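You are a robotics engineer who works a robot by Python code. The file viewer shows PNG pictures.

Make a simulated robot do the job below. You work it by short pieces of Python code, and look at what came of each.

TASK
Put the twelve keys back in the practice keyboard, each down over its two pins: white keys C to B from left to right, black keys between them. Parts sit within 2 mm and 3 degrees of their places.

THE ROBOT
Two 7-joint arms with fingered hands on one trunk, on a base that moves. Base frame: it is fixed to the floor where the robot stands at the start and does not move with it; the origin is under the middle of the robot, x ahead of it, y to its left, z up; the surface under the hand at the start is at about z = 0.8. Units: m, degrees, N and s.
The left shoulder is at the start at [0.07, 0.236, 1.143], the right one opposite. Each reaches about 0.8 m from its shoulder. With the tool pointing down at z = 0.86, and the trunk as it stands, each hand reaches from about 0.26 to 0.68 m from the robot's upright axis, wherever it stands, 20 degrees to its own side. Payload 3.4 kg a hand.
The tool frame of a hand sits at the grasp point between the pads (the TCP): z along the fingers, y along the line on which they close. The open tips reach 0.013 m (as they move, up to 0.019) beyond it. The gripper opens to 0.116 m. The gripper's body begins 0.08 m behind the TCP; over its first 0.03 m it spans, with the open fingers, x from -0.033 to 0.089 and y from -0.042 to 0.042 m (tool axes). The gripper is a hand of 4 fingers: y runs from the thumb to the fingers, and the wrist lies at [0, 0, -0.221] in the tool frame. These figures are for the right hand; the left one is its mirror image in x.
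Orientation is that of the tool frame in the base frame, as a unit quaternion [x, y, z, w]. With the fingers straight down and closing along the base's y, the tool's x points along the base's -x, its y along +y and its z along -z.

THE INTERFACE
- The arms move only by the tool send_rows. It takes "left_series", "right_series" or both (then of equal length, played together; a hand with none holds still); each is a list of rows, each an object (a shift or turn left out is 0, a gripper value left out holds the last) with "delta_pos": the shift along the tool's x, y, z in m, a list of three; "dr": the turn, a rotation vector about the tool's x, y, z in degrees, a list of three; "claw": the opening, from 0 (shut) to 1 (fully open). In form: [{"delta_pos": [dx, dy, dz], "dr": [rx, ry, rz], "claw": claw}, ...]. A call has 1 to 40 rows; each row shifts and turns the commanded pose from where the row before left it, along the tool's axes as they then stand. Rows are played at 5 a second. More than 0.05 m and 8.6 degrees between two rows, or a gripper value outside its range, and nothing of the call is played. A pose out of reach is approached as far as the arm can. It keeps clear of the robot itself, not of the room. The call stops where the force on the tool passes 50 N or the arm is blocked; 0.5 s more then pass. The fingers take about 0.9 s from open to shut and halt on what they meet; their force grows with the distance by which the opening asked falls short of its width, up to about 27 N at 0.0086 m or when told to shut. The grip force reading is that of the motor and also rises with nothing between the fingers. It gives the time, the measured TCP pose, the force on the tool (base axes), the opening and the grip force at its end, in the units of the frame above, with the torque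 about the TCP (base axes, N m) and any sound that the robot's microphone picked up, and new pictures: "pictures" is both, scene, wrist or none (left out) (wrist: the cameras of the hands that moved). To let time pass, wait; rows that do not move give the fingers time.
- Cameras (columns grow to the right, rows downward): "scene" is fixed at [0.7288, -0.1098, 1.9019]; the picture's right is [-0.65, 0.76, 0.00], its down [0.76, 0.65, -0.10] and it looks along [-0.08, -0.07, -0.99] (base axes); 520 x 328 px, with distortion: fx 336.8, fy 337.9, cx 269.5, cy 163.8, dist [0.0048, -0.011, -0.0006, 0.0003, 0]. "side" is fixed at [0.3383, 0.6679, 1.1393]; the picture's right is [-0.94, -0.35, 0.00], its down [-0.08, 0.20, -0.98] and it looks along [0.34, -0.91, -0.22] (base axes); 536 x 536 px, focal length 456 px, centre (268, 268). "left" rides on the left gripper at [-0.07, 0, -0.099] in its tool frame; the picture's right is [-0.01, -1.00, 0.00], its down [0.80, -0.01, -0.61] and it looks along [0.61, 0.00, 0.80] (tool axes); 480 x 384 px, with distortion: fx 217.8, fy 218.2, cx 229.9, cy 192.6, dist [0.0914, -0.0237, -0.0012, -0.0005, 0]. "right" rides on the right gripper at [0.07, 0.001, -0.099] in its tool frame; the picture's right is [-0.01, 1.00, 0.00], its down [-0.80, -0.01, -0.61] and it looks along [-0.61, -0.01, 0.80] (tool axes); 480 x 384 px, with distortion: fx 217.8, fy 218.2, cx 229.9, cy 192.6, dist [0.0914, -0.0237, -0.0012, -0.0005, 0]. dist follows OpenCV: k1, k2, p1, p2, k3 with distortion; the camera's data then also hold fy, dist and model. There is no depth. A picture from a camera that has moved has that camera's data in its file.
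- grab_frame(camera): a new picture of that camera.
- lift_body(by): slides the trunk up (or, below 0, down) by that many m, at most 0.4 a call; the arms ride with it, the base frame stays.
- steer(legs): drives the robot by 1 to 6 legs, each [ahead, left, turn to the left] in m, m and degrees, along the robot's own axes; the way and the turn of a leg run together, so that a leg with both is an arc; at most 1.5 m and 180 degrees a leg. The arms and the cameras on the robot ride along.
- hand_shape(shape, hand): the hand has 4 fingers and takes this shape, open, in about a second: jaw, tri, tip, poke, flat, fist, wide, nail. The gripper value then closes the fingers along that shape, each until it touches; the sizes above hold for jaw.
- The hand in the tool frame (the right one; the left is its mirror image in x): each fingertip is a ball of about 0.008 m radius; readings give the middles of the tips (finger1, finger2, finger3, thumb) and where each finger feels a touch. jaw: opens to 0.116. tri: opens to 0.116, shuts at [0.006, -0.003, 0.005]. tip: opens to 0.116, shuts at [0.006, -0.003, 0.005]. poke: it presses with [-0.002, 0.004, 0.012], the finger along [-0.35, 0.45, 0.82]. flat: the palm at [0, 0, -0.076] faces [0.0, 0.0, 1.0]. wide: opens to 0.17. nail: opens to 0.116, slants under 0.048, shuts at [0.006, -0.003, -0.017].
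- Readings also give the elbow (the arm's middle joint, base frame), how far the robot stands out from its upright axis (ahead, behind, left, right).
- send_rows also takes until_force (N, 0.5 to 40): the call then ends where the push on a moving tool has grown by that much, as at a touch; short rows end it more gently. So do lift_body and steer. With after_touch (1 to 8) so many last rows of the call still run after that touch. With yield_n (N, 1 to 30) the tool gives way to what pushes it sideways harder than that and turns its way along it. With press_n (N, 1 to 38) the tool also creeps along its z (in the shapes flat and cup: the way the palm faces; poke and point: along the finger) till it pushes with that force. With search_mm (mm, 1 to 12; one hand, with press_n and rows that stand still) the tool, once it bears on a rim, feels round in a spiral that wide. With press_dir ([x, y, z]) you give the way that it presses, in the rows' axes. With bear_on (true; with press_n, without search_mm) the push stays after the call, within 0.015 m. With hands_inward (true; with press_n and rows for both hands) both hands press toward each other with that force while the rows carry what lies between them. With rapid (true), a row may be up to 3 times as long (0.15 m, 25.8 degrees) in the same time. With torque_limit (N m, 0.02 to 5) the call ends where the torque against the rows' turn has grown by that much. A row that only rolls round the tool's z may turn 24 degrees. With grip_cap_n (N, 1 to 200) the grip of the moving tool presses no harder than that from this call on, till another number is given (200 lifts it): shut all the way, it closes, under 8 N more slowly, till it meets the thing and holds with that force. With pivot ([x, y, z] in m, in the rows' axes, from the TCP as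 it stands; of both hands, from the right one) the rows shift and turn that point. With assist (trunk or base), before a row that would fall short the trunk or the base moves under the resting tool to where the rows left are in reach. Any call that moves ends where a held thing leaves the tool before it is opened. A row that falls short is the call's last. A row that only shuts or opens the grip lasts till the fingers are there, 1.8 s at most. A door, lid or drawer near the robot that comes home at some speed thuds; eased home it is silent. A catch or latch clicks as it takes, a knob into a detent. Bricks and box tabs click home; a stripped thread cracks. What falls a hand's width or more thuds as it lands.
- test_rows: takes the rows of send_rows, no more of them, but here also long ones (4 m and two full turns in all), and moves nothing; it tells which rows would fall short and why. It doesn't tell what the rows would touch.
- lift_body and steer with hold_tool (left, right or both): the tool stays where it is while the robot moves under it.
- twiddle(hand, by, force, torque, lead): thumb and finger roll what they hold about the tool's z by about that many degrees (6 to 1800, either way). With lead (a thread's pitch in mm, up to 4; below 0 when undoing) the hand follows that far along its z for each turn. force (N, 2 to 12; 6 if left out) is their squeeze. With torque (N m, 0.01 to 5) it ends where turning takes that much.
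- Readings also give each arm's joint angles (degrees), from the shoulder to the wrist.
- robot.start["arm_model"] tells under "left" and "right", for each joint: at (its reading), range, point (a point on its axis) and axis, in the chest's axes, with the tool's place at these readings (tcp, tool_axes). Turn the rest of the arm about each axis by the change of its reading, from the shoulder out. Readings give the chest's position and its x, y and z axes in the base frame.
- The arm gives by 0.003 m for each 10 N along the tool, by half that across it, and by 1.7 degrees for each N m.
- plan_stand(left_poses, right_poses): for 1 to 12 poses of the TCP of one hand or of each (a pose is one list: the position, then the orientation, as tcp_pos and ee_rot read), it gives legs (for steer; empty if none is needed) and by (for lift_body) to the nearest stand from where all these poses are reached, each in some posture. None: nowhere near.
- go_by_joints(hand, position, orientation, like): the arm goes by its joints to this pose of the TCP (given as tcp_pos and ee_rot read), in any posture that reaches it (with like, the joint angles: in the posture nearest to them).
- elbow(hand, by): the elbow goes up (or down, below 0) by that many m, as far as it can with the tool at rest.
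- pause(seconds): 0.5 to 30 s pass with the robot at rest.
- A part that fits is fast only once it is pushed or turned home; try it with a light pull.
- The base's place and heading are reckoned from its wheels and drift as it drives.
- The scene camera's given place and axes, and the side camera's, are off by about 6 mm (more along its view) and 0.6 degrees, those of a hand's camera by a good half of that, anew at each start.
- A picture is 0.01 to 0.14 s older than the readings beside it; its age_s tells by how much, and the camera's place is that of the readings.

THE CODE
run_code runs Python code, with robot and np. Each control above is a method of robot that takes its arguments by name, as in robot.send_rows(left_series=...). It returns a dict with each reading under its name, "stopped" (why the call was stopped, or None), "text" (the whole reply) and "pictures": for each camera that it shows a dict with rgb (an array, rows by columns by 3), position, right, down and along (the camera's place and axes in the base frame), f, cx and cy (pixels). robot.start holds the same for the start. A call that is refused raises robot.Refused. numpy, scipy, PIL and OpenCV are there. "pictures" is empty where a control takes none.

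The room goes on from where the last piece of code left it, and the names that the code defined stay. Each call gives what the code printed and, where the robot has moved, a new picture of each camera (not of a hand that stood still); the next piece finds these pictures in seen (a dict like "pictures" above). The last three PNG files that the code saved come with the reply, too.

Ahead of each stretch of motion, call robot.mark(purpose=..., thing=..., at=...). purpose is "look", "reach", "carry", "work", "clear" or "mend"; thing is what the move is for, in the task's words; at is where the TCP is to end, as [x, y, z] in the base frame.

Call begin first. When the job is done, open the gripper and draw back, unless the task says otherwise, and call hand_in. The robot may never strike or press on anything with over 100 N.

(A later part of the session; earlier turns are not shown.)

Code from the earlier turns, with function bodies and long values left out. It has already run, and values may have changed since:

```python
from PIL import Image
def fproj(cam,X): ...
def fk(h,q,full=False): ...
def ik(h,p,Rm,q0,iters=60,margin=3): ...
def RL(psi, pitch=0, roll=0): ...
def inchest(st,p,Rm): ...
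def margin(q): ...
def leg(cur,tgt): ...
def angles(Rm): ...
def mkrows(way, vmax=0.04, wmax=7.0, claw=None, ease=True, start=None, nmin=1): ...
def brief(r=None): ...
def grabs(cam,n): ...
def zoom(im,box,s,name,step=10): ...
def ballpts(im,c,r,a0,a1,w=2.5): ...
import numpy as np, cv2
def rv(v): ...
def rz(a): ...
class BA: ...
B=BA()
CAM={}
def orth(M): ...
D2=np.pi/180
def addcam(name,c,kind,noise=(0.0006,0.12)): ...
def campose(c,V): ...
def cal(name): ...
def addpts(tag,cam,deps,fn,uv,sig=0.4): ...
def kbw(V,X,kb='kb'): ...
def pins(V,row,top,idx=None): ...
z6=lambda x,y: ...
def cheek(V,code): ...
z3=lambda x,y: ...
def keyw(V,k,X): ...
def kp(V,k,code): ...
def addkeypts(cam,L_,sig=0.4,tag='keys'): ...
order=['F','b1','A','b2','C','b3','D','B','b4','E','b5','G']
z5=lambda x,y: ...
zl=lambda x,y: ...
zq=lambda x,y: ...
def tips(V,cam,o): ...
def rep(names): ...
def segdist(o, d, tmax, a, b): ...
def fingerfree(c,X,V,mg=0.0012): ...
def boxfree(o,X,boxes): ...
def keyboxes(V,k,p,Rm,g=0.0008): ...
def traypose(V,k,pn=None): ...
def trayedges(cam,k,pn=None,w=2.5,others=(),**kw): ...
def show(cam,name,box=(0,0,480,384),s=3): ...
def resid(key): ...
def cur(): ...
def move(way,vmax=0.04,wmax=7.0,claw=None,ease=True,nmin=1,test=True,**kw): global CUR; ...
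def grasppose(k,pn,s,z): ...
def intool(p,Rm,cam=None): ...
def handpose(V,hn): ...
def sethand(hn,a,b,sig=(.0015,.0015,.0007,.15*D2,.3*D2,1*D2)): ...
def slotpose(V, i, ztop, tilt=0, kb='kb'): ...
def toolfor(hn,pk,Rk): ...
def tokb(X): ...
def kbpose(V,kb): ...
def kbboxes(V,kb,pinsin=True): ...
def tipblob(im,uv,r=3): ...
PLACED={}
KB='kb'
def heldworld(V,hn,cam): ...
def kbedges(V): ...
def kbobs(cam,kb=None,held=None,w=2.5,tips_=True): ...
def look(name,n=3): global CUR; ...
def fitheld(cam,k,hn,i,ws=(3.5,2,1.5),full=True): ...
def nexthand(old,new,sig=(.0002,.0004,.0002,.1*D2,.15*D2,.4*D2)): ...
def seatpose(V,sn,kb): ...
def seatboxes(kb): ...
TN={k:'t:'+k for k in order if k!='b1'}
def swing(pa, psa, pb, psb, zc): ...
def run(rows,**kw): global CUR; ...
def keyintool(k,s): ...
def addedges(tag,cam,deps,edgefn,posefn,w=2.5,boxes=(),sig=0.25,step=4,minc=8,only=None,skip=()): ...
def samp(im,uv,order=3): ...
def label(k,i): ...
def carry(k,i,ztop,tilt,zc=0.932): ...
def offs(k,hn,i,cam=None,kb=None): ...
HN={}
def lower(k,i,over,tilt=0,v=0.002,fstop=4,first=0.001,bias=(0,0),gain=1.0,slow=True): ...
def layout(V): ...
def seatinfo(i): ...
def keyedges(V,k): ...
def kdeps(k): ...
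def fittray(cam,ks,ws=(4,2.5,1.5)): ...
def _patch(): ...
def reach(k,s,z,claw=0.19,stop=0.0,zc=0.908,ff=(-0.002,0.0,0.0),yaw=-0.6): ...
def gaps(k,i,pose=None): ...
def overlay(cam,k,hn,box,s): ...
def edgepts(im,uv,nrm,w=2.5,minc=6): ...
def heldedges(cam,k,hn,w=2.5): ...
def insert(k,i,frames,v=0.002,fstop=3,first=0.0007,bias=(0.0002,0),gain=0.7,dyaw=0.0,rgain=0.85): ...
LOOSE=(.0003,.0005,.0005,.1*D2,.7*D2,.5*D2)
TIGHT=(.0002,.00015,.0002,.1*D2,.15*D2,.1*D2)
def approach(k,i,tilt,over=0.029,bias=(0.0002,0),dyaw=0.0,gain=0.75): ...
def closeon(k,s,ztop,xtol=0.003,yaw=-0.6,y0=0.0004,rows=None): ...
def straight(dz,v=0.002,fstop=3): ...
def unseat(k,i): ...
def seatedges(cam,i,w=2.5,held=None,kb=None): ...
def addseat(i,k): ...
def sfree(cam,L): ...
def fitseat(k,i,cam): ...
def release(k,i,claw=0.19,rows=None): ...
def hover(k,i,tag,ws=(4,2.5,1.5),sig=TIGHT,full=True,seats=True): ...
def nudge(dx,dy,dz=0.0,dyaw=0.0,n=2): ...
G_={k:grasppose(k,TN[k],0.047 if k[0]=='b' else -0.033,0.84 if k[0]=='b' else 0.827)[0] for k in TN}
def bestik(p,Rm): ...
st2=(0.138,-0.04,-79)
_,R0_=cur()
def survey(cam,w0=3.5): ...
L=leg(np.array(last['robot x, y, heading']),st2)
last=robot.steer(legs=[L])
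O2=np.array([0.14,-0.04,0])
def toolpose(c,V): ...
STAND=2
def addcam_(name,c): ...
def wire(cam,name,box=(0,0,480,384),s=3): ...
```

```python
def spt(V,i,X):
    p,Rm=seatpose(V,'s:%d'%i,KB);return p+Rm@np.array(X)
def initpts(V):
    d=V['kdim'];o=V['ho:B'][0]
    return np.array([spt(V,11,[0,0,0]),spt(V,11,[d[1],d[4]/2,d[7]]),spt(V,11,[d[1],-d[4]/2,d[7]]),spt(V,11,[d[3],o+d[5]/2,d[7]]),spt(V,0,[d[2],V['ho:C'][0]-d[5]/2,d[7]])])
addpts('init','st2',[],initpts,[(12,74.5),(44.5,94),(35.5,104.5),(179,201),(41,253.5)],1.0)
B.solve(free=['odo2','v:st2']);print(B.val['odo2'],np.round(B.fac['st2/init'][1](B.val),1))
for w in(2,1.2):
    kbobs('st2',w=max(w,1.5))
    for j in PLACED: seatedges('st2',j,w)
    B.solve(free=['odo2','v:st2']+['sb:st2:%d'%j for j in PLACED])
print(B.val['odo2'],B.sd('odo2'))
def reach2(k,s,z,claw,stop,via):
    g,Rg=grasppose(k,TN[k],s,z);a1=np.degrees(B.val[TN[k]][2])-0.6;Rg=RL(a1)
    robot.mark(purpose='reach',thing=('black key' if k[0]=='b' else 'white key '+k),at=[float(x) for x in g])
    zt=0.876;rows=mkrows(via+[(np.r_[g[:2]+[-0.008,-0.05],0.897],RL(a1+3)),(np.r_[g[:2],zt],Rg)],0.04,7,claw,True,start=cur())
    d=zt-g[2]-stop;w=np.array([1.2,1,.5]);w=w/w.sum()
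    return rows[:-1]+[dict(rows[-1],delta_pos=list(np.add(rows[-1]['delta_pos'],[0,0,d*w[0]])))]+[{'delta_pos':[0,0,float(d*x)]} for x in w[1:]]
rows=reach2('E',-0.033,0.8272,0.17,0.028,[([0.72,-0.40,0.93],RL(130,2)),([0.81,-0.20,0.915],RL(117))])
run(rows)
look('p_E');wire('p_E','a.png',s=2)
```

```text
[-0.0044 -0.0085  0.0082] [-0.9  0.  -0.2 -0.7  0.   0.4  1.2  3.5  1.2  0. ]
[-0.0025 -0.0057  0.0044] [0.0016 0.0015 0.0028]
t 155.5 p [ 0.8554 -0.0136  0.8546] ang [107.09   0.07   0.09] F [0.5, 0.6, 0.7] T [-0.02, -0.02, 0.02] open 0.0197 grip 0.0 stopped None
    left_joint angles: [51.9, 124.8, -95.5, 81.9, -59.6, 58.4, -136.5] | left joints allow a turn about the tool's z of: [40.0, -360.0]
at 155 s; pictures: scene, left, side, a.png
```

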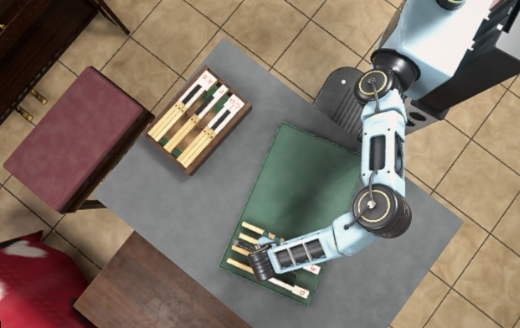

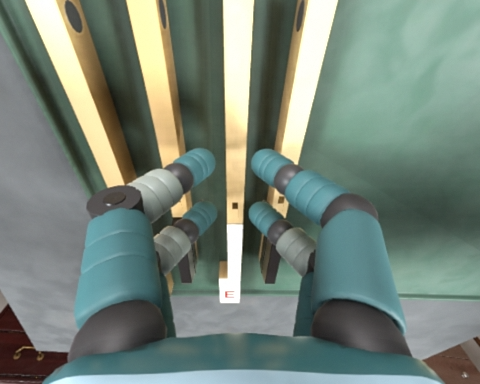

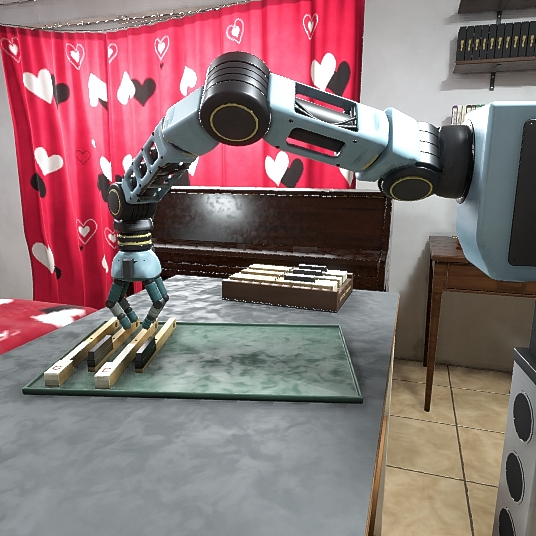

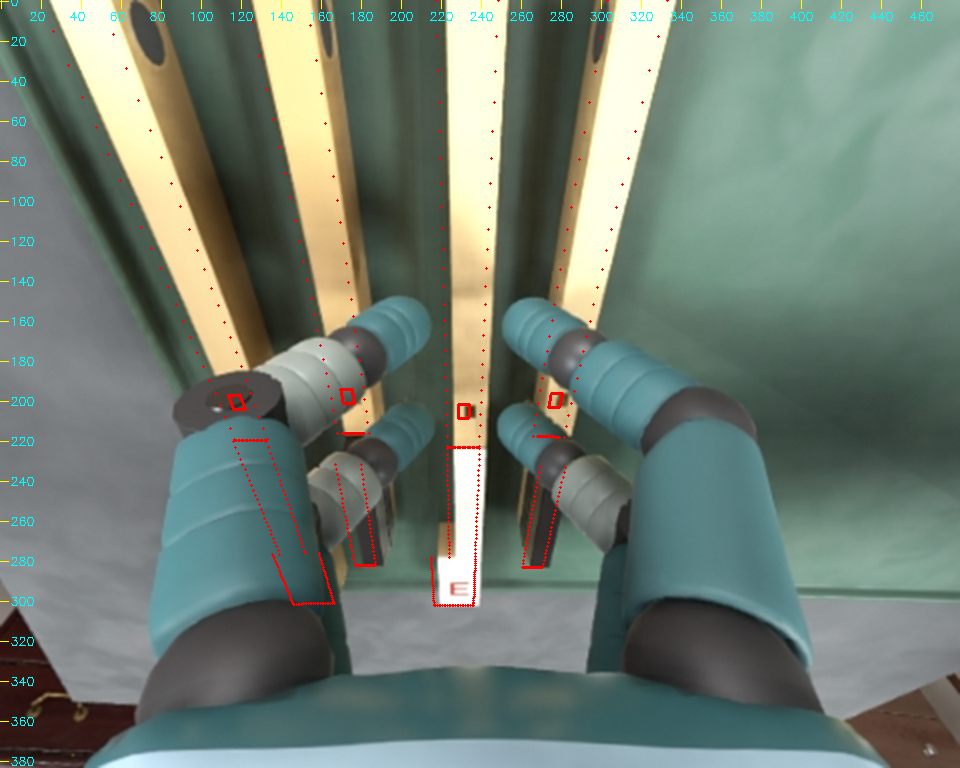

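```python
addpts('init','p_E',[],lambda V:np.array([kp(V,'E','hole'),kp(V,'E','hct'),kp(V,'b4','hole')]),[(234.8,205.3),(229.2,302.3),(281,200)],0.5)
B.drop('st2/init');B.solve(free=['odo2','v:p_E','v:st2'])
B.drop('p_E/init')
for w in(3,2,1.5):
    for k in TN: trayedges('p_E',k,TN[k],w=w,others=[TN[o][2:] for o in TN if o!=k],skip=('kl','kr'))
    B.solve(free=['odo2','v:p_E','v:st2']+list(TN.values())+['kw:E'],iters=5)
for k in TN: resid('p_E/E'+TN[k]+'.')
print(B.val['odo2'],B.val['v:p_E'],B.val['v:st2'])
for k in('b4','E','b5'): keyintool(k,-0.033)
```

```text
p_E/Et:b4. sl:0.04/0.15(40) sr:-0.02/0.09(41) o1:0.05/0.15(2) o4:-0.14/0.01(2) kf:0.16/0.02(3)
p_E/Et:E. sl:-0.02/0.13(55) sr:-0.00/0.12(55) o1:0.23/0.01(2) o2:0.02/0.05(2) o3:-0.01/0.00(2) o4:-0.48/0.01(2) wb:0.37/0.17(4) il:-0.04/0.12(14) ir:-0.05/0.12(14) hl:0.08/0.08(6) hr:0.05/0.12(6) hf:-0.07/0.03(5)
p_E/Et:b5. sl:-0.03/0.12(41) sr:0.05/0.11(40) kf:-0.04/0.02(2)
p_E/Et:G. sl:0.03/0.09(48) sr:-0.04/0.12(46)
[-0.0006 -0.0034  0.001 ] [ 0.0003  0.0007  0.     -0.0003 -0.0004 -0.0022] [-0.0003 -0.0007 -0.0002 -0.0037 -0.003   0.0024]
b4 grip point in tool mm [ -5.43 -37.83  29.84] rot [-0.05 -0.02 -0.25]
E grip point in tool mm [ 1.19 -2.42 29.81] rot [-0.05 -0.02 -0.99]
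b5 grip point in tool mm [-5.88 41.1  29.77] rot [-0.05 -0.02  0.11]
at 155 s; pictures: none, as the robot has not moved
```

```python
d=0.0298-0.0022
run([{'delta_pos':[0,-0.0008 if j==0 else 0,d*u]} for j,u in enumerate((.25,.25,.22,.18,.10))])
look('g_E');fittray('g_E',['E','b4','b5']);resid('g_E/Et:E.');resid('g_E/Et:b4.');print(last.get('left_touch'))
g,e=keyintool('E',-0.033);keyintool('b4',-0.033);
```

```text
t 156.8 p [ 0.8544 -0.0147  0.8274] ang [107.09   0.07   0.09] F [0.9, 0.5, 0.6] T [-0.02, 0.01, 0.01] open 0.0197 grip 0.1 stopped None
    left_joint angles: [52.8, 121.8, -99.5, 80.5, -59.1, 54.8, -136.8] | left joints allow a turn about the tool's z of: [40.0, -360.0]
g_E/Et:E. sl:-0.08/0.11(62) sr:0.01/0.13(61) o1:-0.16/0.00(2) o2:-0.22/0.02(2) o3:0.24/0.00(2) o4:0.02/0.07(2) wb:-0.13/0.26(5) il:0.03/0.15(14) ir:-0.02/0.12(14) hl:0.02/0.13(6) hr:0.09/0.09(6) hf:-0.01/0.03(6)
g_E/Et:b4. sl:-0.09/0.11(41) sr:0.07/0.09(43) kf:0.07/0.02(3)
None
E grip point in tool mm [ 1.75 -1.44  2.48] rot [-0.09 -0.01 -1.  ]
b4 grip point in tool mm [ -4.78 -36.86   2.54] rot [-0.09 -0.01 -0.27]
at 157 s; pictures: scene, left, side
```

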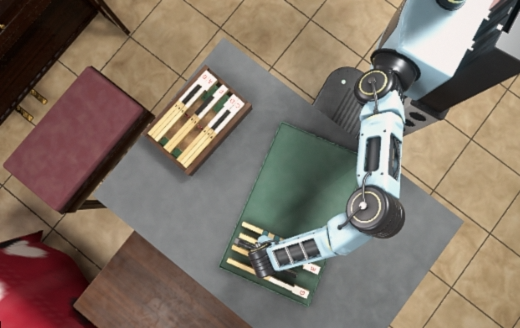

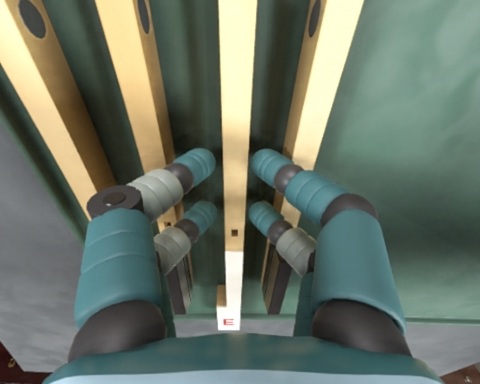

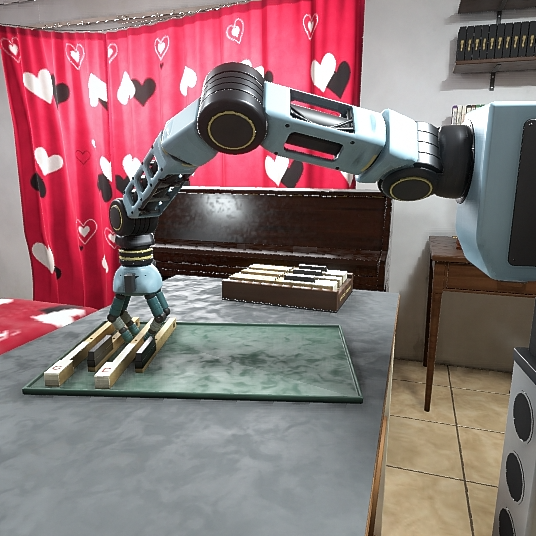

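```python
closeon('E',-0.033,0.002,rows=[{'delta_pos':[0,-0.001,0.0005]},{'claw':0.0}])
assert -0.001<B.val['h:E'][2]<0.004
carry('E',4,0.910,4.5,zc=0.935)
def hover(k,i,tag,ws=(4,2.5,1.5),sig=TIGHT,full=True,seats=True,cam=None):
    if cam is None: cam=tag+'_'+k;look(cam)
    if k not in HN: hn='h:'+k
    elif HN[k] in('h:'+k,tag+':'+k) and cam+'/H.' in B.fac: hn=HN[k]
    else: hn=tag+':'+k;nexthand(HN[k],hn,sig)
    HN[k]=hn
    for w in ws:
        kbobs(cam,held=(k,hn),w=w);heldedges(cam,k,hn,w=w)
        fr=['v:'+cam,hn,'eb:'+cam]
        if seats and w<4:
            for j in PLACED: seatedges(cam,j,min(w,1.2) if w<2 else w,held=(k,hn))
            fr+=sfree(cam,PLACED) if w<2 else []
        B.solve(free=fr+(['odo2'] if tag=='h1' else []),iters=4)
    if full: B.solve(iters=2)
    print('view shift mm',np.round(B.val['v:'+cam][:3]*1e3,2),np.round(np.degrees(B.val['v:'+cam][3:]),2),'hand',np.round(B.val[hn][:3]*1e3,2),np.round(np.degrees(B.val[hn][3:]),2))
    return offs(k,hn,i,cam)
hover('E',4,'h1',ws=(5,4,2.5,1.5),full=False);gaps('E',4);resid('h1_E/H.');resid('h1_E/Hs.');print(B.val['odo2']);show('h1_E','a.png');
```

```text
t 158.1 p [ 0.8542 -0.0142  0.8259] ang [107.09   0.07   0.09] F [-0.9, 0.2, -0.1] T [-0.04, -0.01, -0.02] open 0.0081 grip 13.4 stopped None
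    left_touch: [[-0.019, 0.0076, 0.0048], [0.0191, 0.0072, 0.0043], [0.0188, -0.0075, 0.0042], [-0.0185, -0.0062, 0.0039]] | left_joint angles: [52.8, 121.9, -99.7, 80.9, -59.1, 54.4, -136.7] | left joints allow a turn about the tool's z of: [40.0, -360.0]
c_E/Et:E@c. sl:-0.02/0.12(48) sr:0.00/0.14(48) o1:0.23/0.03(2) o2:-0.06/0.04(2) o3:-0.59/0.02(2) o4:-0.70/0.02(2) wb:0.36/0.09(5) il:-0.01/0.11(14) ir:-0.01/0.15(14) hl:0.00/0.16(6) hr:0.04/0.17(6) hf:0.10/0.35(6)
E grip point in tool mm [1.99 0.22 1.31] rot [-0.09  0.03 -1.68]
c_E/Et:b4. sl:-0.05/0.12(41) sr:0.02/0.10(43) kf:-0.11/0.02(3)
c_E/Et:b5. sl:-0.04/0.10(43) sr:0.04/0.09(41) o3:0.11/0.05(2)
c_E/Et:G. sl:0.02/0.07(35) sr:0.02/0.13(48)
h:E [ 0.035  -0.0008  0.0013] [-0.0929  0.0277 -1.6801]
t 162.1 p [ 0.738  -0.4203  0.9123] ang [177.81   4.47  -0.2 ] F [-0.3, -0.1, -0.3] T [0.03, -0.04, -0.04] open 0.008 grip 13.5 stopped None
    left_touch: [[-0.0195, 0.007, 0.0051], [0.0182, 0.0074, 0.0036], [0.0197, -0.0059, 0.004], [-0.0184, -0.0047, 0.0045]] | left_joint angles: [42.5, 61.4, -23.0, 78.2, -120.7, 105.8, -14.0] | left joints allow a turn about the tool's z of: [160.0, -190.0]
view shift mm [-0.62  0.12  1.03] [-0.16  0.02  0.14] hand [34.22 -0.54  1.31] [-0.1  0.3 -1.6]
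balance hole-pin mm [-0.54 -0.43] over seat 47.9 | front [-0.23 -0.7 ] over front tip 32.9 | roll,tilt,yaw [-0.05  4.18  0.13]
gaps (front,hole,tail,head) mm: ['F [0.6, 0.96, 1.42, 0.02]', 'D [0.7]']
h1_E/H. o1:0.15/0.03(2) o2:-0.03/0.02(2) o3:0.01/0.01(2) o4:-0.16/0.01(2) wb:0.37/0.64(5) hf:-0.01/0.17(6)
h1_E/Hs. sl:-0.02/0.14(48) sr:-0.08/0.15(30) il:0.02/0.16(14) ir:0.02/0.21(12) hl:0.01/0.01(2) hr:-0.02/0.08(6)
[-0.0005 -0.0035  0.001 ]
at 162 s; pictures: scene, left, side, a.png
```

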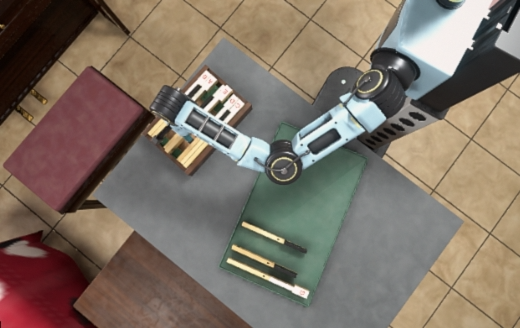

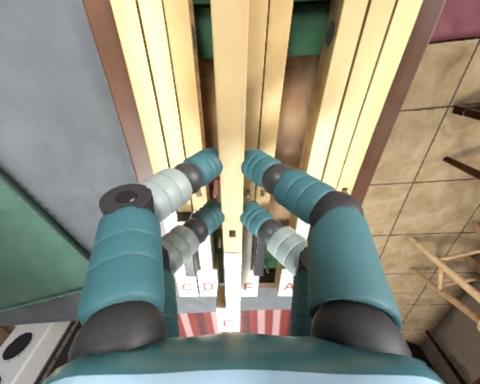

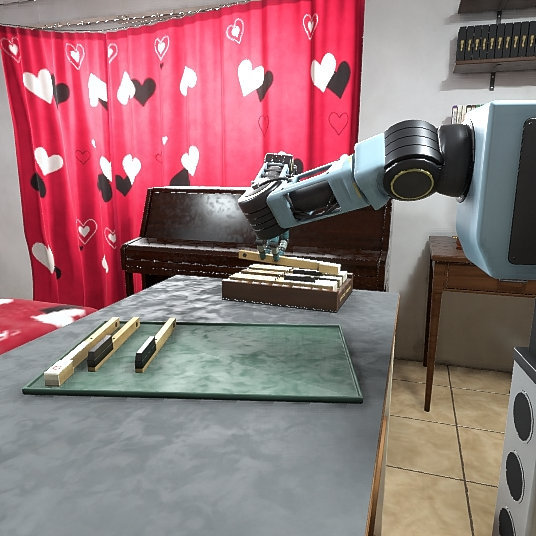

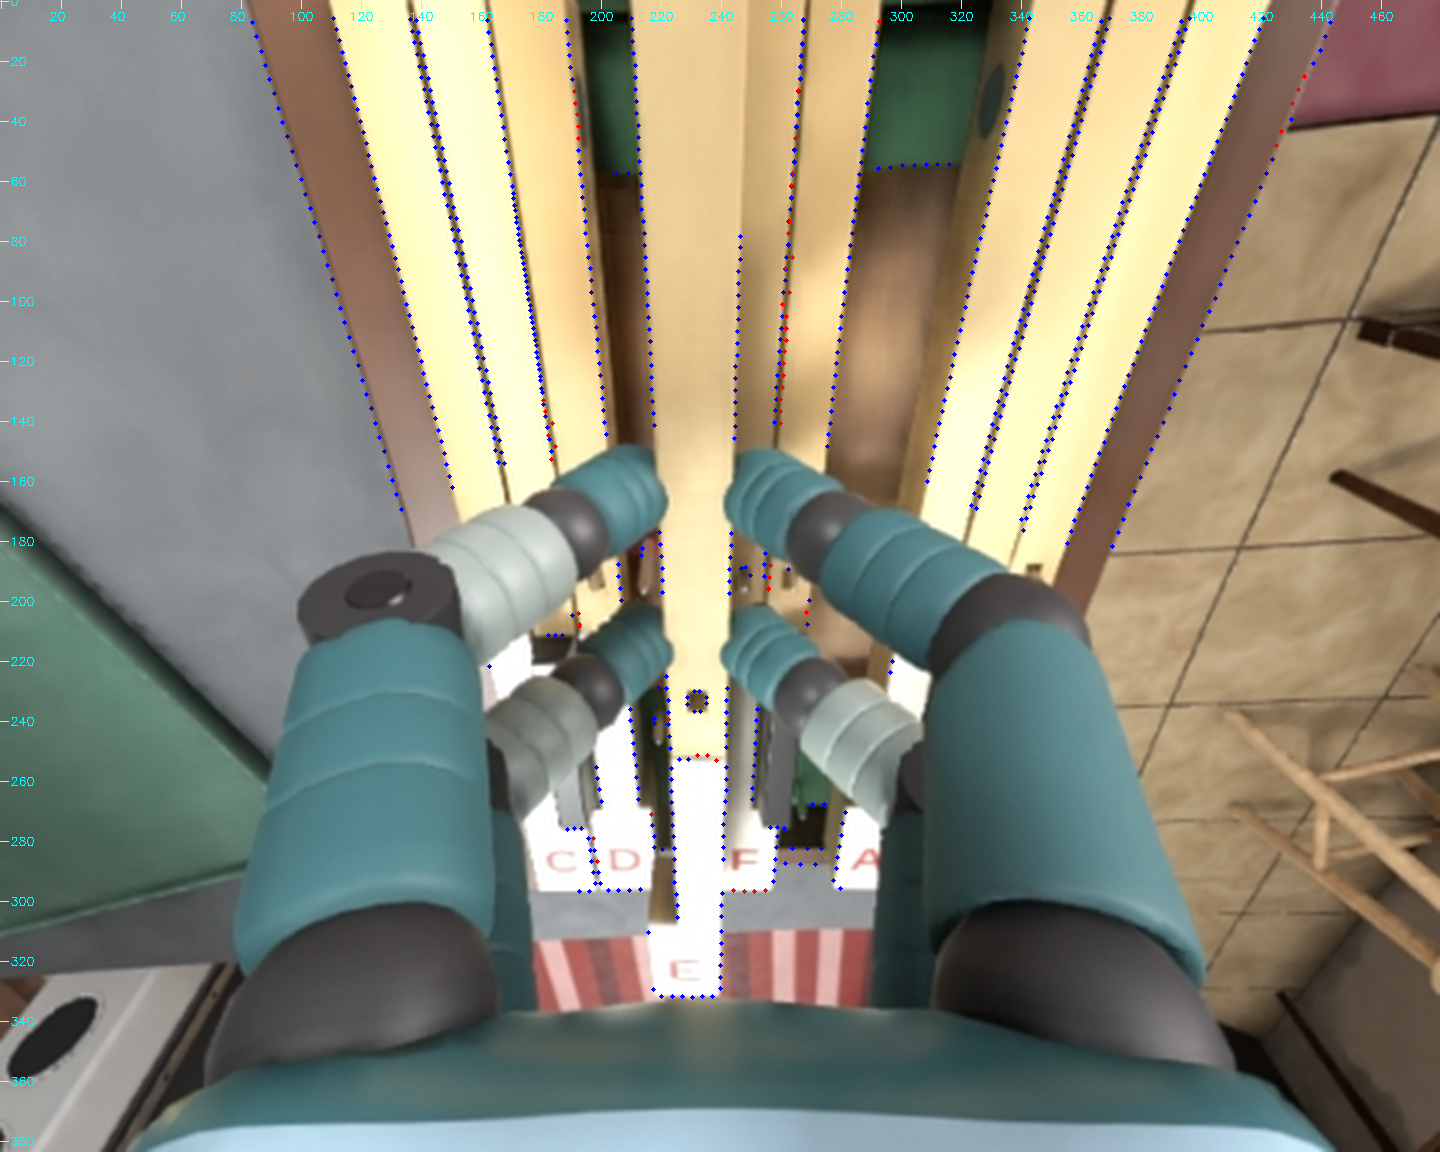

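```python
approach('E',4,4.5,over=0.034,bias=(0.0001,-0.0001),gain=0.9,dyaw=0.1)
for j in(2,5):seatinfo(j)
zoom(CAM['h2_E']['rgb'],(180,235,285,338),10,'a.png',5);
```

```text
t 163.3 p [ 0.7389 -0.4201  0.8979] ang [177.82   4.82   0.02] F [0.7, -0.4, -0.9] T [-0.05, 0.0, 0.0] open 0.008 grip 13.5 stopped None
    left_touch: [[-0.0194, 0.008, 0.0039], [0.0173, 0.0072, 0.0045], [0.0194, -0.0067, 0.004], [-0.0179, -0.0055, 0.0043]] | left_joint angles: [40.4, 61.8, -23.0, 78.6, -120.5, 103.5, -13.8] | left joints allow a turn about the tool's z of: [160.0, -190.0]
view shift mm [-0.82  0.98 -0.26] [-0.08  0.03  0.13] hand [34.18 -0.54  1.3 ] [-0.09  0.27 -1.59]
balance hole-pin mm [0.29 0.03] over seat 35.1 | front [ 0.66 -0.2 ] over front tip 19.4 | roll,tilt,yaw [0.23 4.52 0.1 ]
gaps (front,hole,tail,head) mm: ['F [1.1, 1.42, 1.84, 0.53]', 'D [0.19]']
D  hole x,y,z mm [0.52 0.09 0.08] front y -0.28 roll,tilt,yaw [-1.09  0.18  0.34]
F  hole x,y,z mm [-0.26 -0.32 -0.1 ] front y -0.06 roll,tilt,yaw [-0.02  0.21 -0.09]
at 163 s; pictures: scene, left, side, a.png
```

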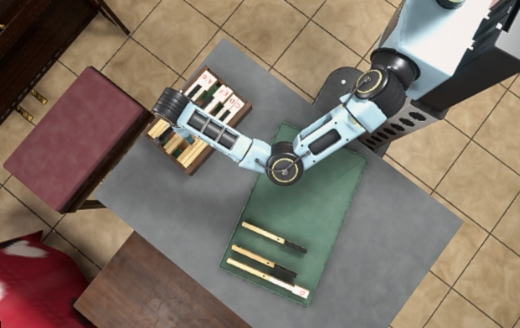

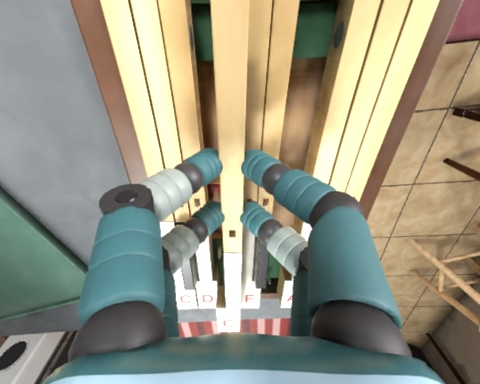

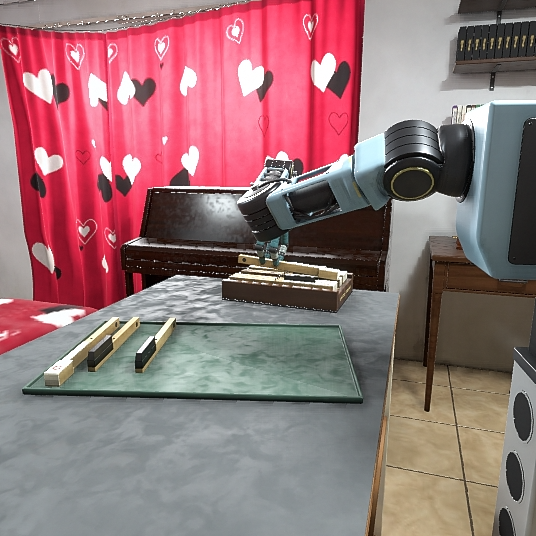

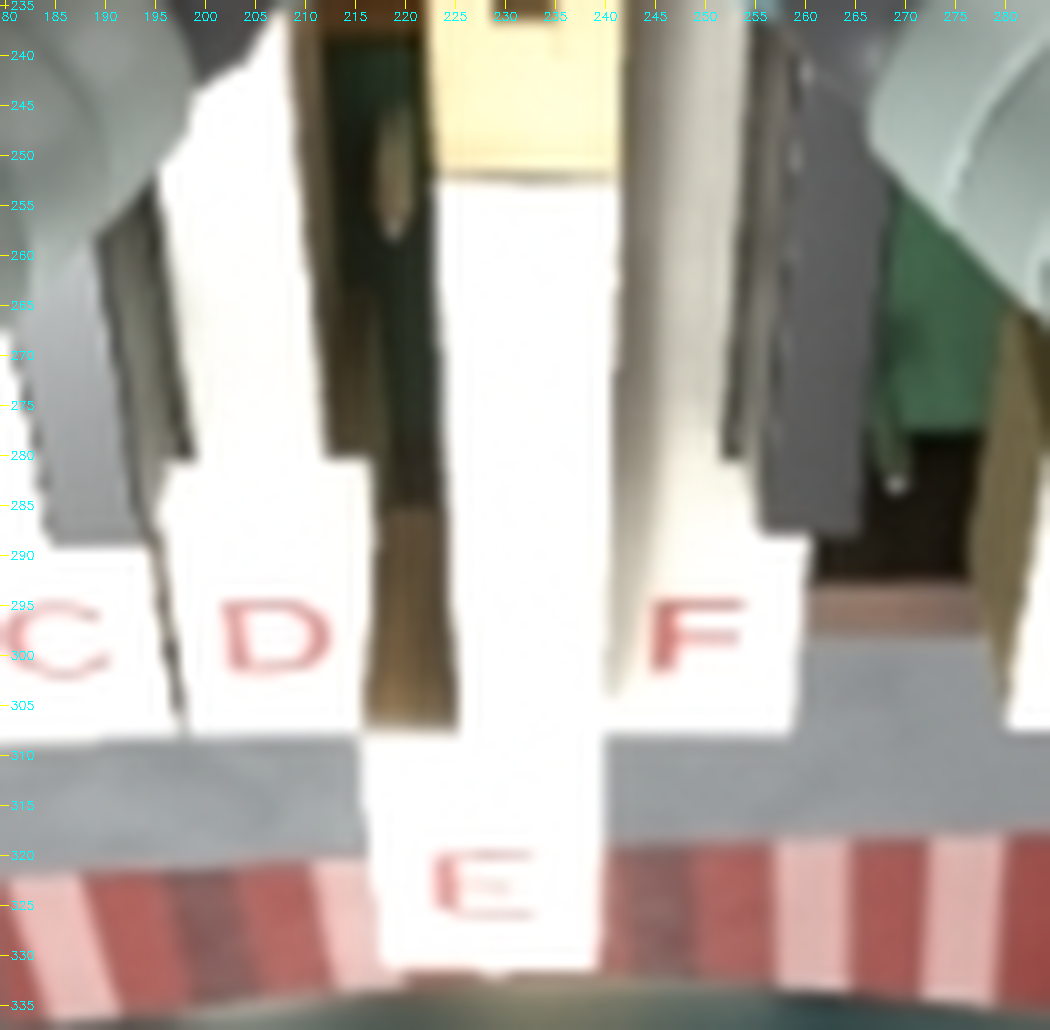

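```python
straight(0.0351-0.0185,v=0.0024)
a,f,o=hover('E',4,'h3',sig=(.0002,.0003,.0002,.1*D2,.3*D2,.25*D2),full=False);gaps('E',4)
zoom(CAM['h3_E']['rgb'],(180,215,285,338),9,'a.png',5);
```

```text
t 165.6 p [ 0.7389 -0.4196  0.8817] ang [177.82   4.7    0.03] F [-1.1, 0.6, -1.3] T [0.0, 0.03, -0.01] open 0.0075 grip 13.9 stopped None
    left_touch: [[-0.0193, 0.0079, 0.0033], [0.0179, 0.0063, 0.0042], [0.0192, -0.0064, 0.0042], [-0.018, -0.0057, 0.0048]] | left_joint angles: [38.6, 61.4, -23.5, 78.0, -120.7, 101.1, -13.8] | left joints allow a turn about the tool's z of: [160.0, -200.0]
view shift mm [-2.72  0.8  -0.1 ] [-0.02  0.11  0.22] hand [34.43 -0.51  0.9 ] [-0.11  0.59 -1.37]
balance hole-pin mm [ 0.06 -0.35] over seat 18.3 | front [ 0.39 -0.04] over front tip 3.4 | roll,tilt,yaw [ 0.15  4.11 -0.16]
gaps (front,hole,tail,head) mm: ['F [1.12, 1.03, 0.91, 0.79]', 'D [-0.06]']
at 166 s; pictures: scene, left, side, a.png
```

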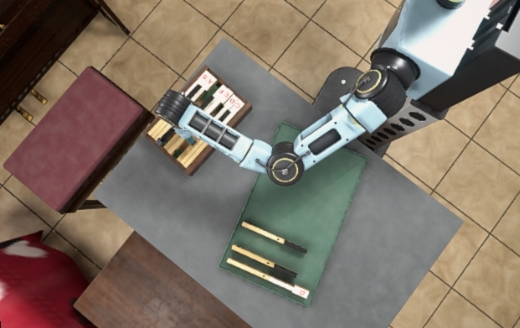

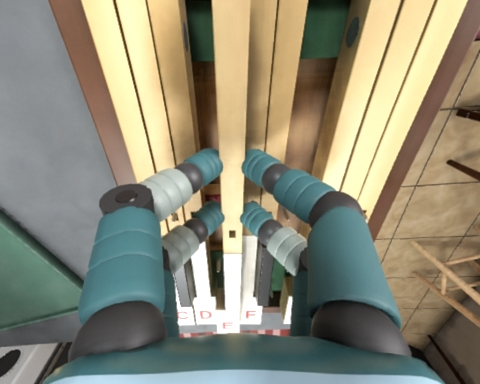

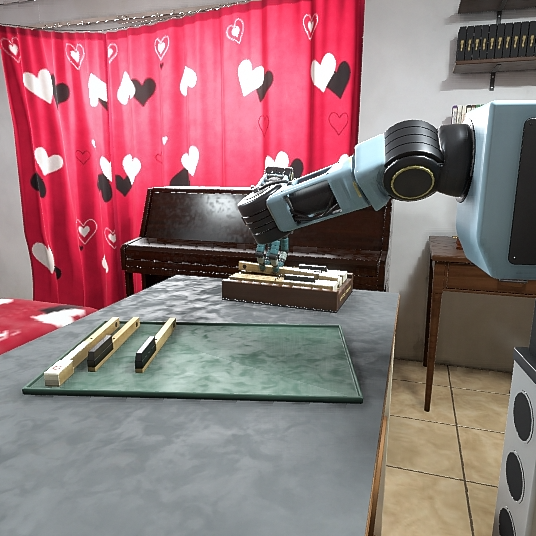

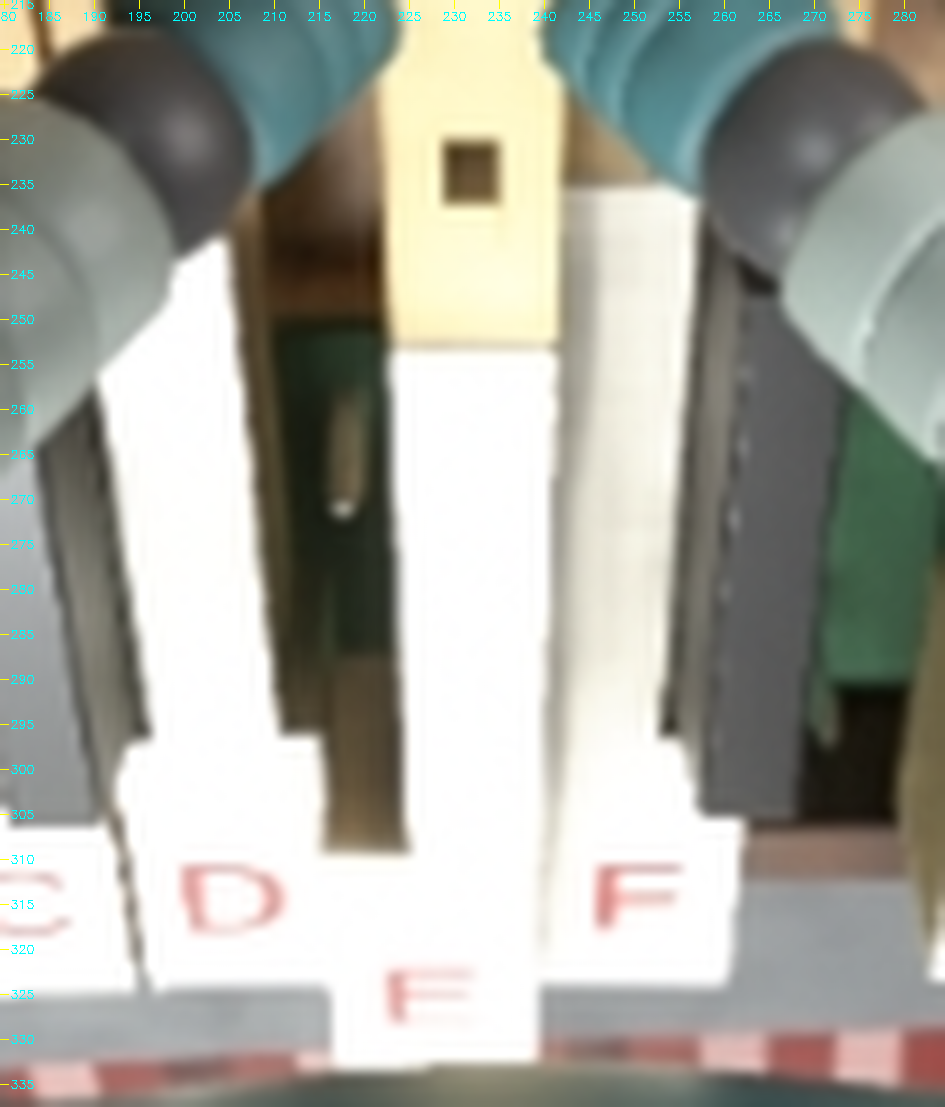

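```python
straight(cur()[0][2]-0.8772)
a,f,o=hover('E',4,'h4',sig=LOOSE,full=False)
if o<0.015 and np.abs(f).max()<0.0015:
    release('E',4,claw=0.17);zoom(CAM['r_E']['rgb'],(160,150,310,335),6,'a.png')
```

```text
t 166.7 p [ 0.7389 -0.4198  0.8768] ang [177.94   4.7    0.03] F [-2.7, -0.3, 0.8] T [-0.01, 0.11, 0.0] open 0.0073 grip 14.5 stopped None
    left_touch: [[-0.0188, 0.0081, 0.0038], [0.0177, 0.0068, 0.0031], [0.019, -0.0067, 0.0044], [-0.019, -0.0058, 0.0045]] | left_joint angles: [37.9, 61.5, -23.4, 77.8, -120.6, 100.4, -13.8] | left joints allow a turn about the tool's z of: [160.0, -200.0]
view shift mm [-0.42  1.46 -0.44] [-0.05 -0.11  0.14] hand [34.54 -0.55  0.49] [-0.11  0.32 -1.47]
balance hole-pin mm [-0.12  0.5 ] over seat 13.9 | front [0.24 0.49] over front tip -1.5 | roll,tilt,yaw [ 0.13  4.37 -0.01]
t 167.9 p [ 0.7402 -0.4202  0.8784] ang [177.83   4.7    0.14] F [-1.2, 0.8, 0.5] T [0.03, 0.03, -0.01] open 0.0211 grip 0.1 stopped None
    left_mean force: [-0.89, 0.12, 0.32] | left_touch: [-, -, [0.0231, -0.0237, 0.0131], -] | left_joint angles: [37.9, 61.6, -23.5, 77.9, -120.6, 100.3, -13.9] | left joints allow a turn about the tool's z of: [160.0, -200.0]
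r_E/S4. sl:-0.00/0.17(59) sr:-0.09/0.16(59) o2:-0.22/0.03(2) o3:-0.45/0.00(2) wb:0.13/0.02(4) il:0.10/0.16(15) ir:0.27/0.55(12) hl:-0.31/0.17(7) hf:0.05/0.03(6)
E  hole x,y,z mm [ 0.46 -0.7   0.33] front y -0.88 roll,tilt,yaw [0.06 0.25 0.07]
at 168 s; pictures: scene, left, side, a.png
```

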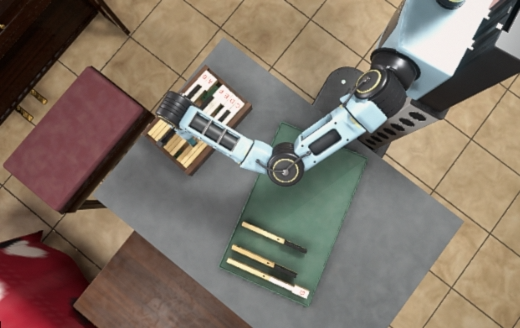

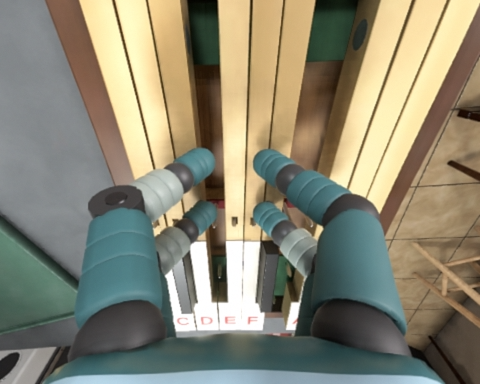

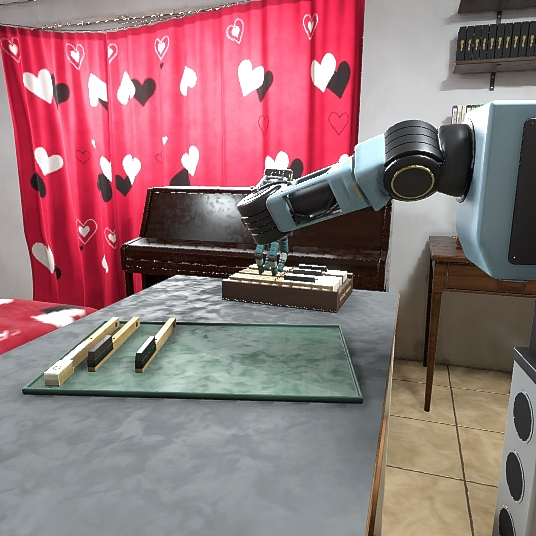

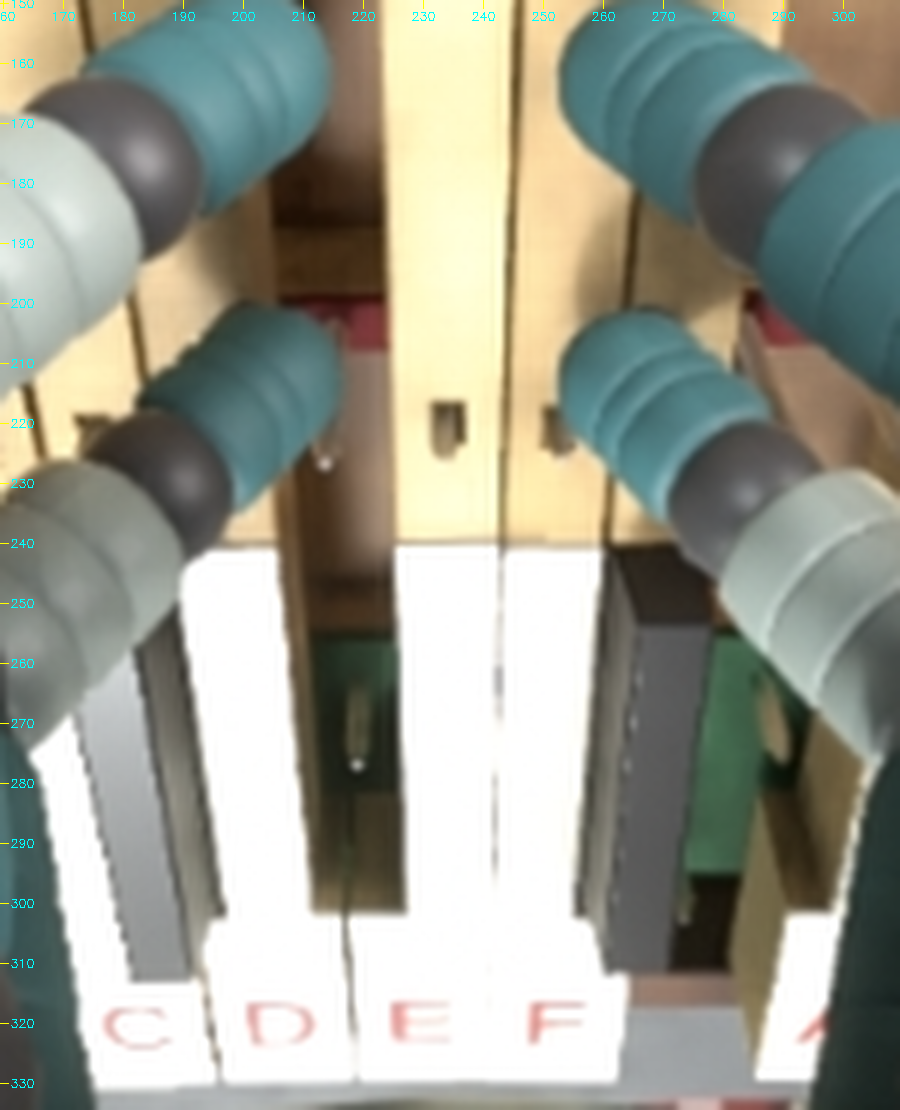

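```python
print(B.val['t:G'],B.val['t:b5'],B.val['t:b4'],order)
print(cur()[0],angles(cur()[1]))
c=robot.grab_frame(camera='scene')
from PIL import Image
im=c['pictures']['scene']['rgb'] if 'pictures' in c else c['rgb']
Image.fromarray(im).resize((1560,984),Image.LANCZOS).save('sc.png')
```

```text
[0.9244 0.0381 1.8764] [0.886  0.0223 1.8683] [ 0.8102 -0.0005  1.8743] ['F', 'b1', 'A', 'b2', 'C', 'b3', 'D', 'B', 'b4', 'E', 'b5', 'G']
[ 0.7384 -0.4212  0.8778] [178.0794   4.7569  -0.0048]
at 168 s; pictures: sc.png
```

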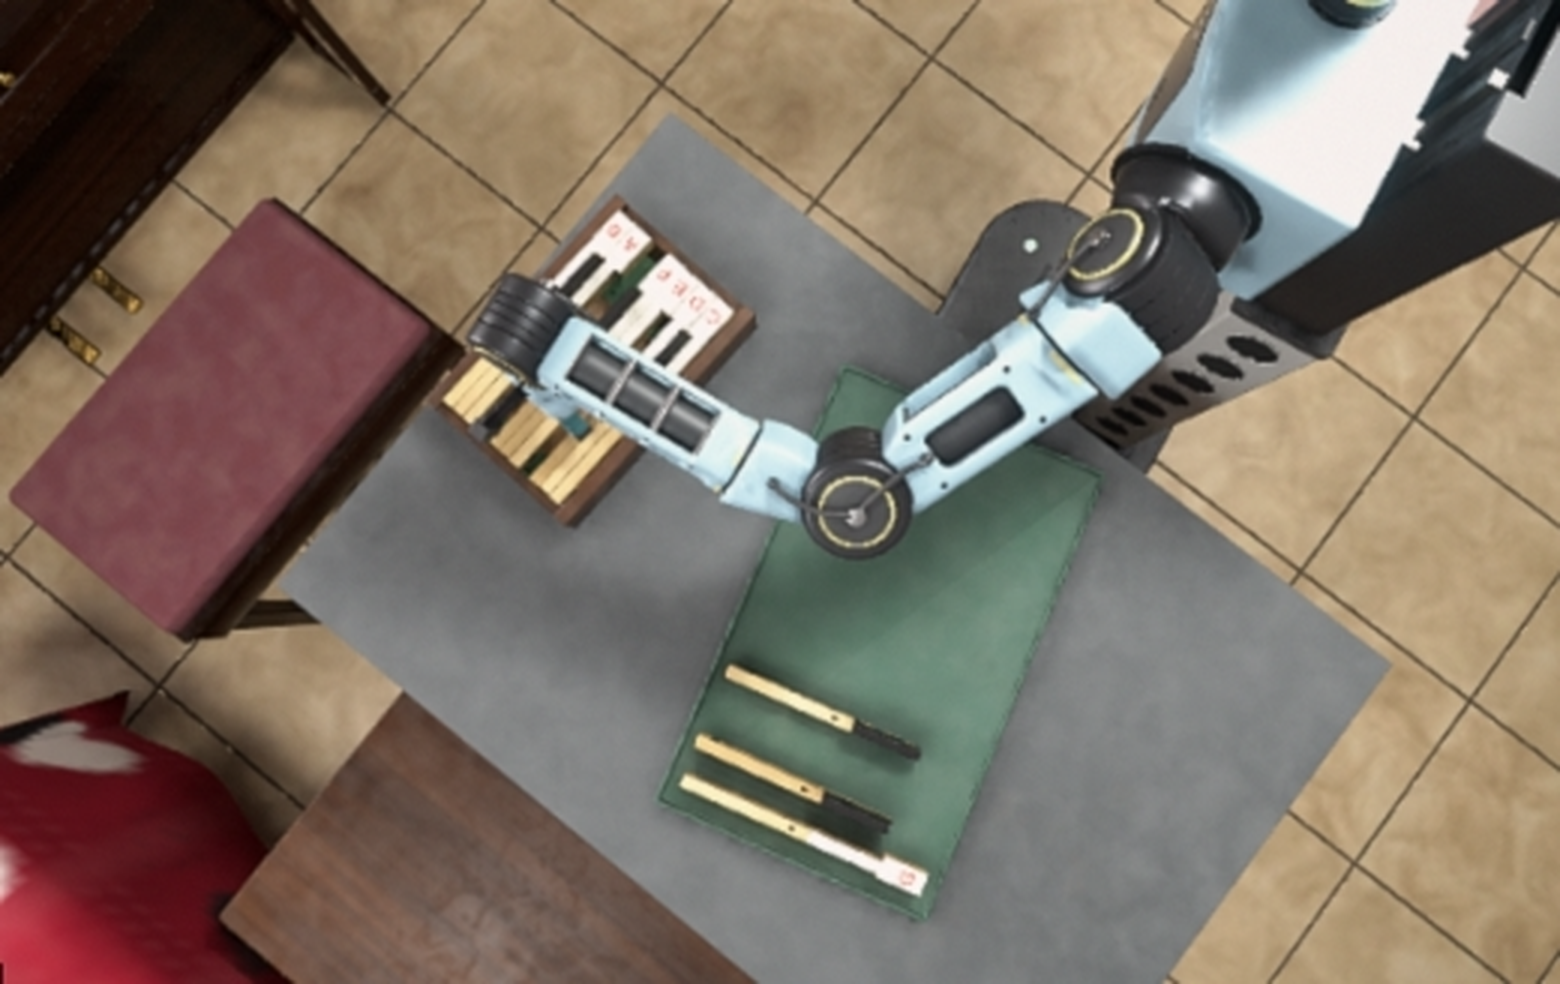

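```python
c,_=grabs('scene',4);zoom(c['rgb'],(205,205,335,320),9,'sc.png',10)
c,_=grabs('side',4);zoom(c['rgb'],(0,200,536,480),3,'sd.png',20)
rows,g,Rg=reach('G',-0.033,0.8272,0.195,stop=0.0,ff=(0,0,0))
rows_=[{a:([float(x) for x in b] if a!='claw' else float(b)) for a,b in r.items()} for r in rows]
print(g,len(rows),robot.test_rows(left_series=rows_)['text'])
print([k for k in B.val if not k.startswith(('v:','eb:','h','t:','s:'))])
```

```text
[0.9343 0.0066 0.8272] 19 every row is in reach
left fingertips at the last pose, as now bent (base frame): [[0.96, -0.005, 0.822], [0.949, 0.031, 0.823], [0.912, 0.02, 0.823], [0.926, -0.015, 0.822]]
['mount', 'mountR', 'odo0', 'kb', 'pinY', 'p7', 'kd', 'ck', 'ztray', 'kdim', 'bdim', 'wi', 'ke', 'rp', 'rw', 'zseat', 'kw:F', 'kw:b1', 'kw:A', 'kw:b2', 'kw:C', 'kw:b3', 'kw:D', 'kw:B', 'kw:b4', 'kw:E', 'kw:b5', 'kw:G', 'sb:r_D:2', 'sb:r_D:1', 'sb:r_D:5', 'sb:r_D:9', 'sb:r_D:10', 'sb:r_D:6', 'sb:r_D:0', 'sb:h1_B:1', 'sb:h1_B:5', 'sb:h1_B:9', 'sb:h1_B:10', 'sb:h1_B:6', 'sb:h1_B:0', 'sb:h1_B:2', 'sb:h2_B:1', 'sb:h2_B:5', 'sb:h2_B:9', 'sb:h2_B:10', 'sb:h2_B:6', 'sb:h2_B:0', 'sb:h2_B:2', 'sb:h3_B:1', 'sb:h3_B:5', 'sb:h3_B:9', 'sb:h3_B:10', 'sb:h3_B:6', 'sb:h3_B:0', 'sb:h3_B:2', 'sb:h4_B:1', 'sb:h4_B:5', 'sb:h4_B:9', 'sb:h4_B:10', 'sb:h4_B:6', 'sb:h4_B:0', 'sb:h4_B:2', 'sb:h5_B:1', 'sb:h5_B:5', 'sb:h5_B:9', 'sb:h5_B:10', 'sb:h5_B:6', 'sb:h5_B:0', 'sb:h5_B:2', 'sb:r_B:11', 'sb:r_B:1', 'sb:r_B:5', 'sb:r_B:9', 'sb:r_B:10', 'sb:r_B:6', 'sb:r_B:0', 'sb:r_B:2', 'sb:up_B:1', 'sb:up_B:5', 'sb:up_B:9', 'sb:up_B:10', 'sb:up_B:6', 'sb:up_B:0', 'sb:up_B:2', 'sb:up_B:11', 'odo2', 'sb:st2:1', 'sb:st2:5', 'sb:st2:9', 'sb:st2:10', 'sb:st2:6', 'sb:st2:0', 'sb:st2:2', 'sb:st2:11', 'sb:h1_E:1', 'sb:h1_E:5', 'sb:h1_E:9', 'sb:h1_E:10', 'sb:h1_E:6', 'sb:h1_E:0',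 'sb:h1_E:2', 'sb:h1_E:11', 'sb:h2_E:1', 'sb:h2_E:5', 'sb:h2_E:9', 'sb:h2_E:10', 'sb:h2_E:6', 'sb:h2_E:0', 'sb:h2_E:2', 'sb:h2_E:11', 'sb:h3_E:1', 'sb:h3_E:5', 'sb:h3_E:9', 'sb:h3_E:10', 'sb:h3_E:6', 'sb:h3_E:0', 'sb:h3_E:2', 'sb:h3_E:11', 'sb:h4_E:1', 'sb:h4_E:5', 'sb:h4_E:9', 'sb:h4_E:10', 'sb:h4_E:6', 'sb:h4_E:0', 'sb:h4_E:2', 'sb:h4_E:11', 'sb:r_E:4', 'sb:r_E:1', 'sb:r_E:5', 'sb:r_E:9', 'sb:r_E:10', 'sb:r_E:6', 'sb:r_E:0', 'sb:r_E:2', 'sb:r_E:11']
at 168 s; pictures: scene, side, sc.png, sd.png
```

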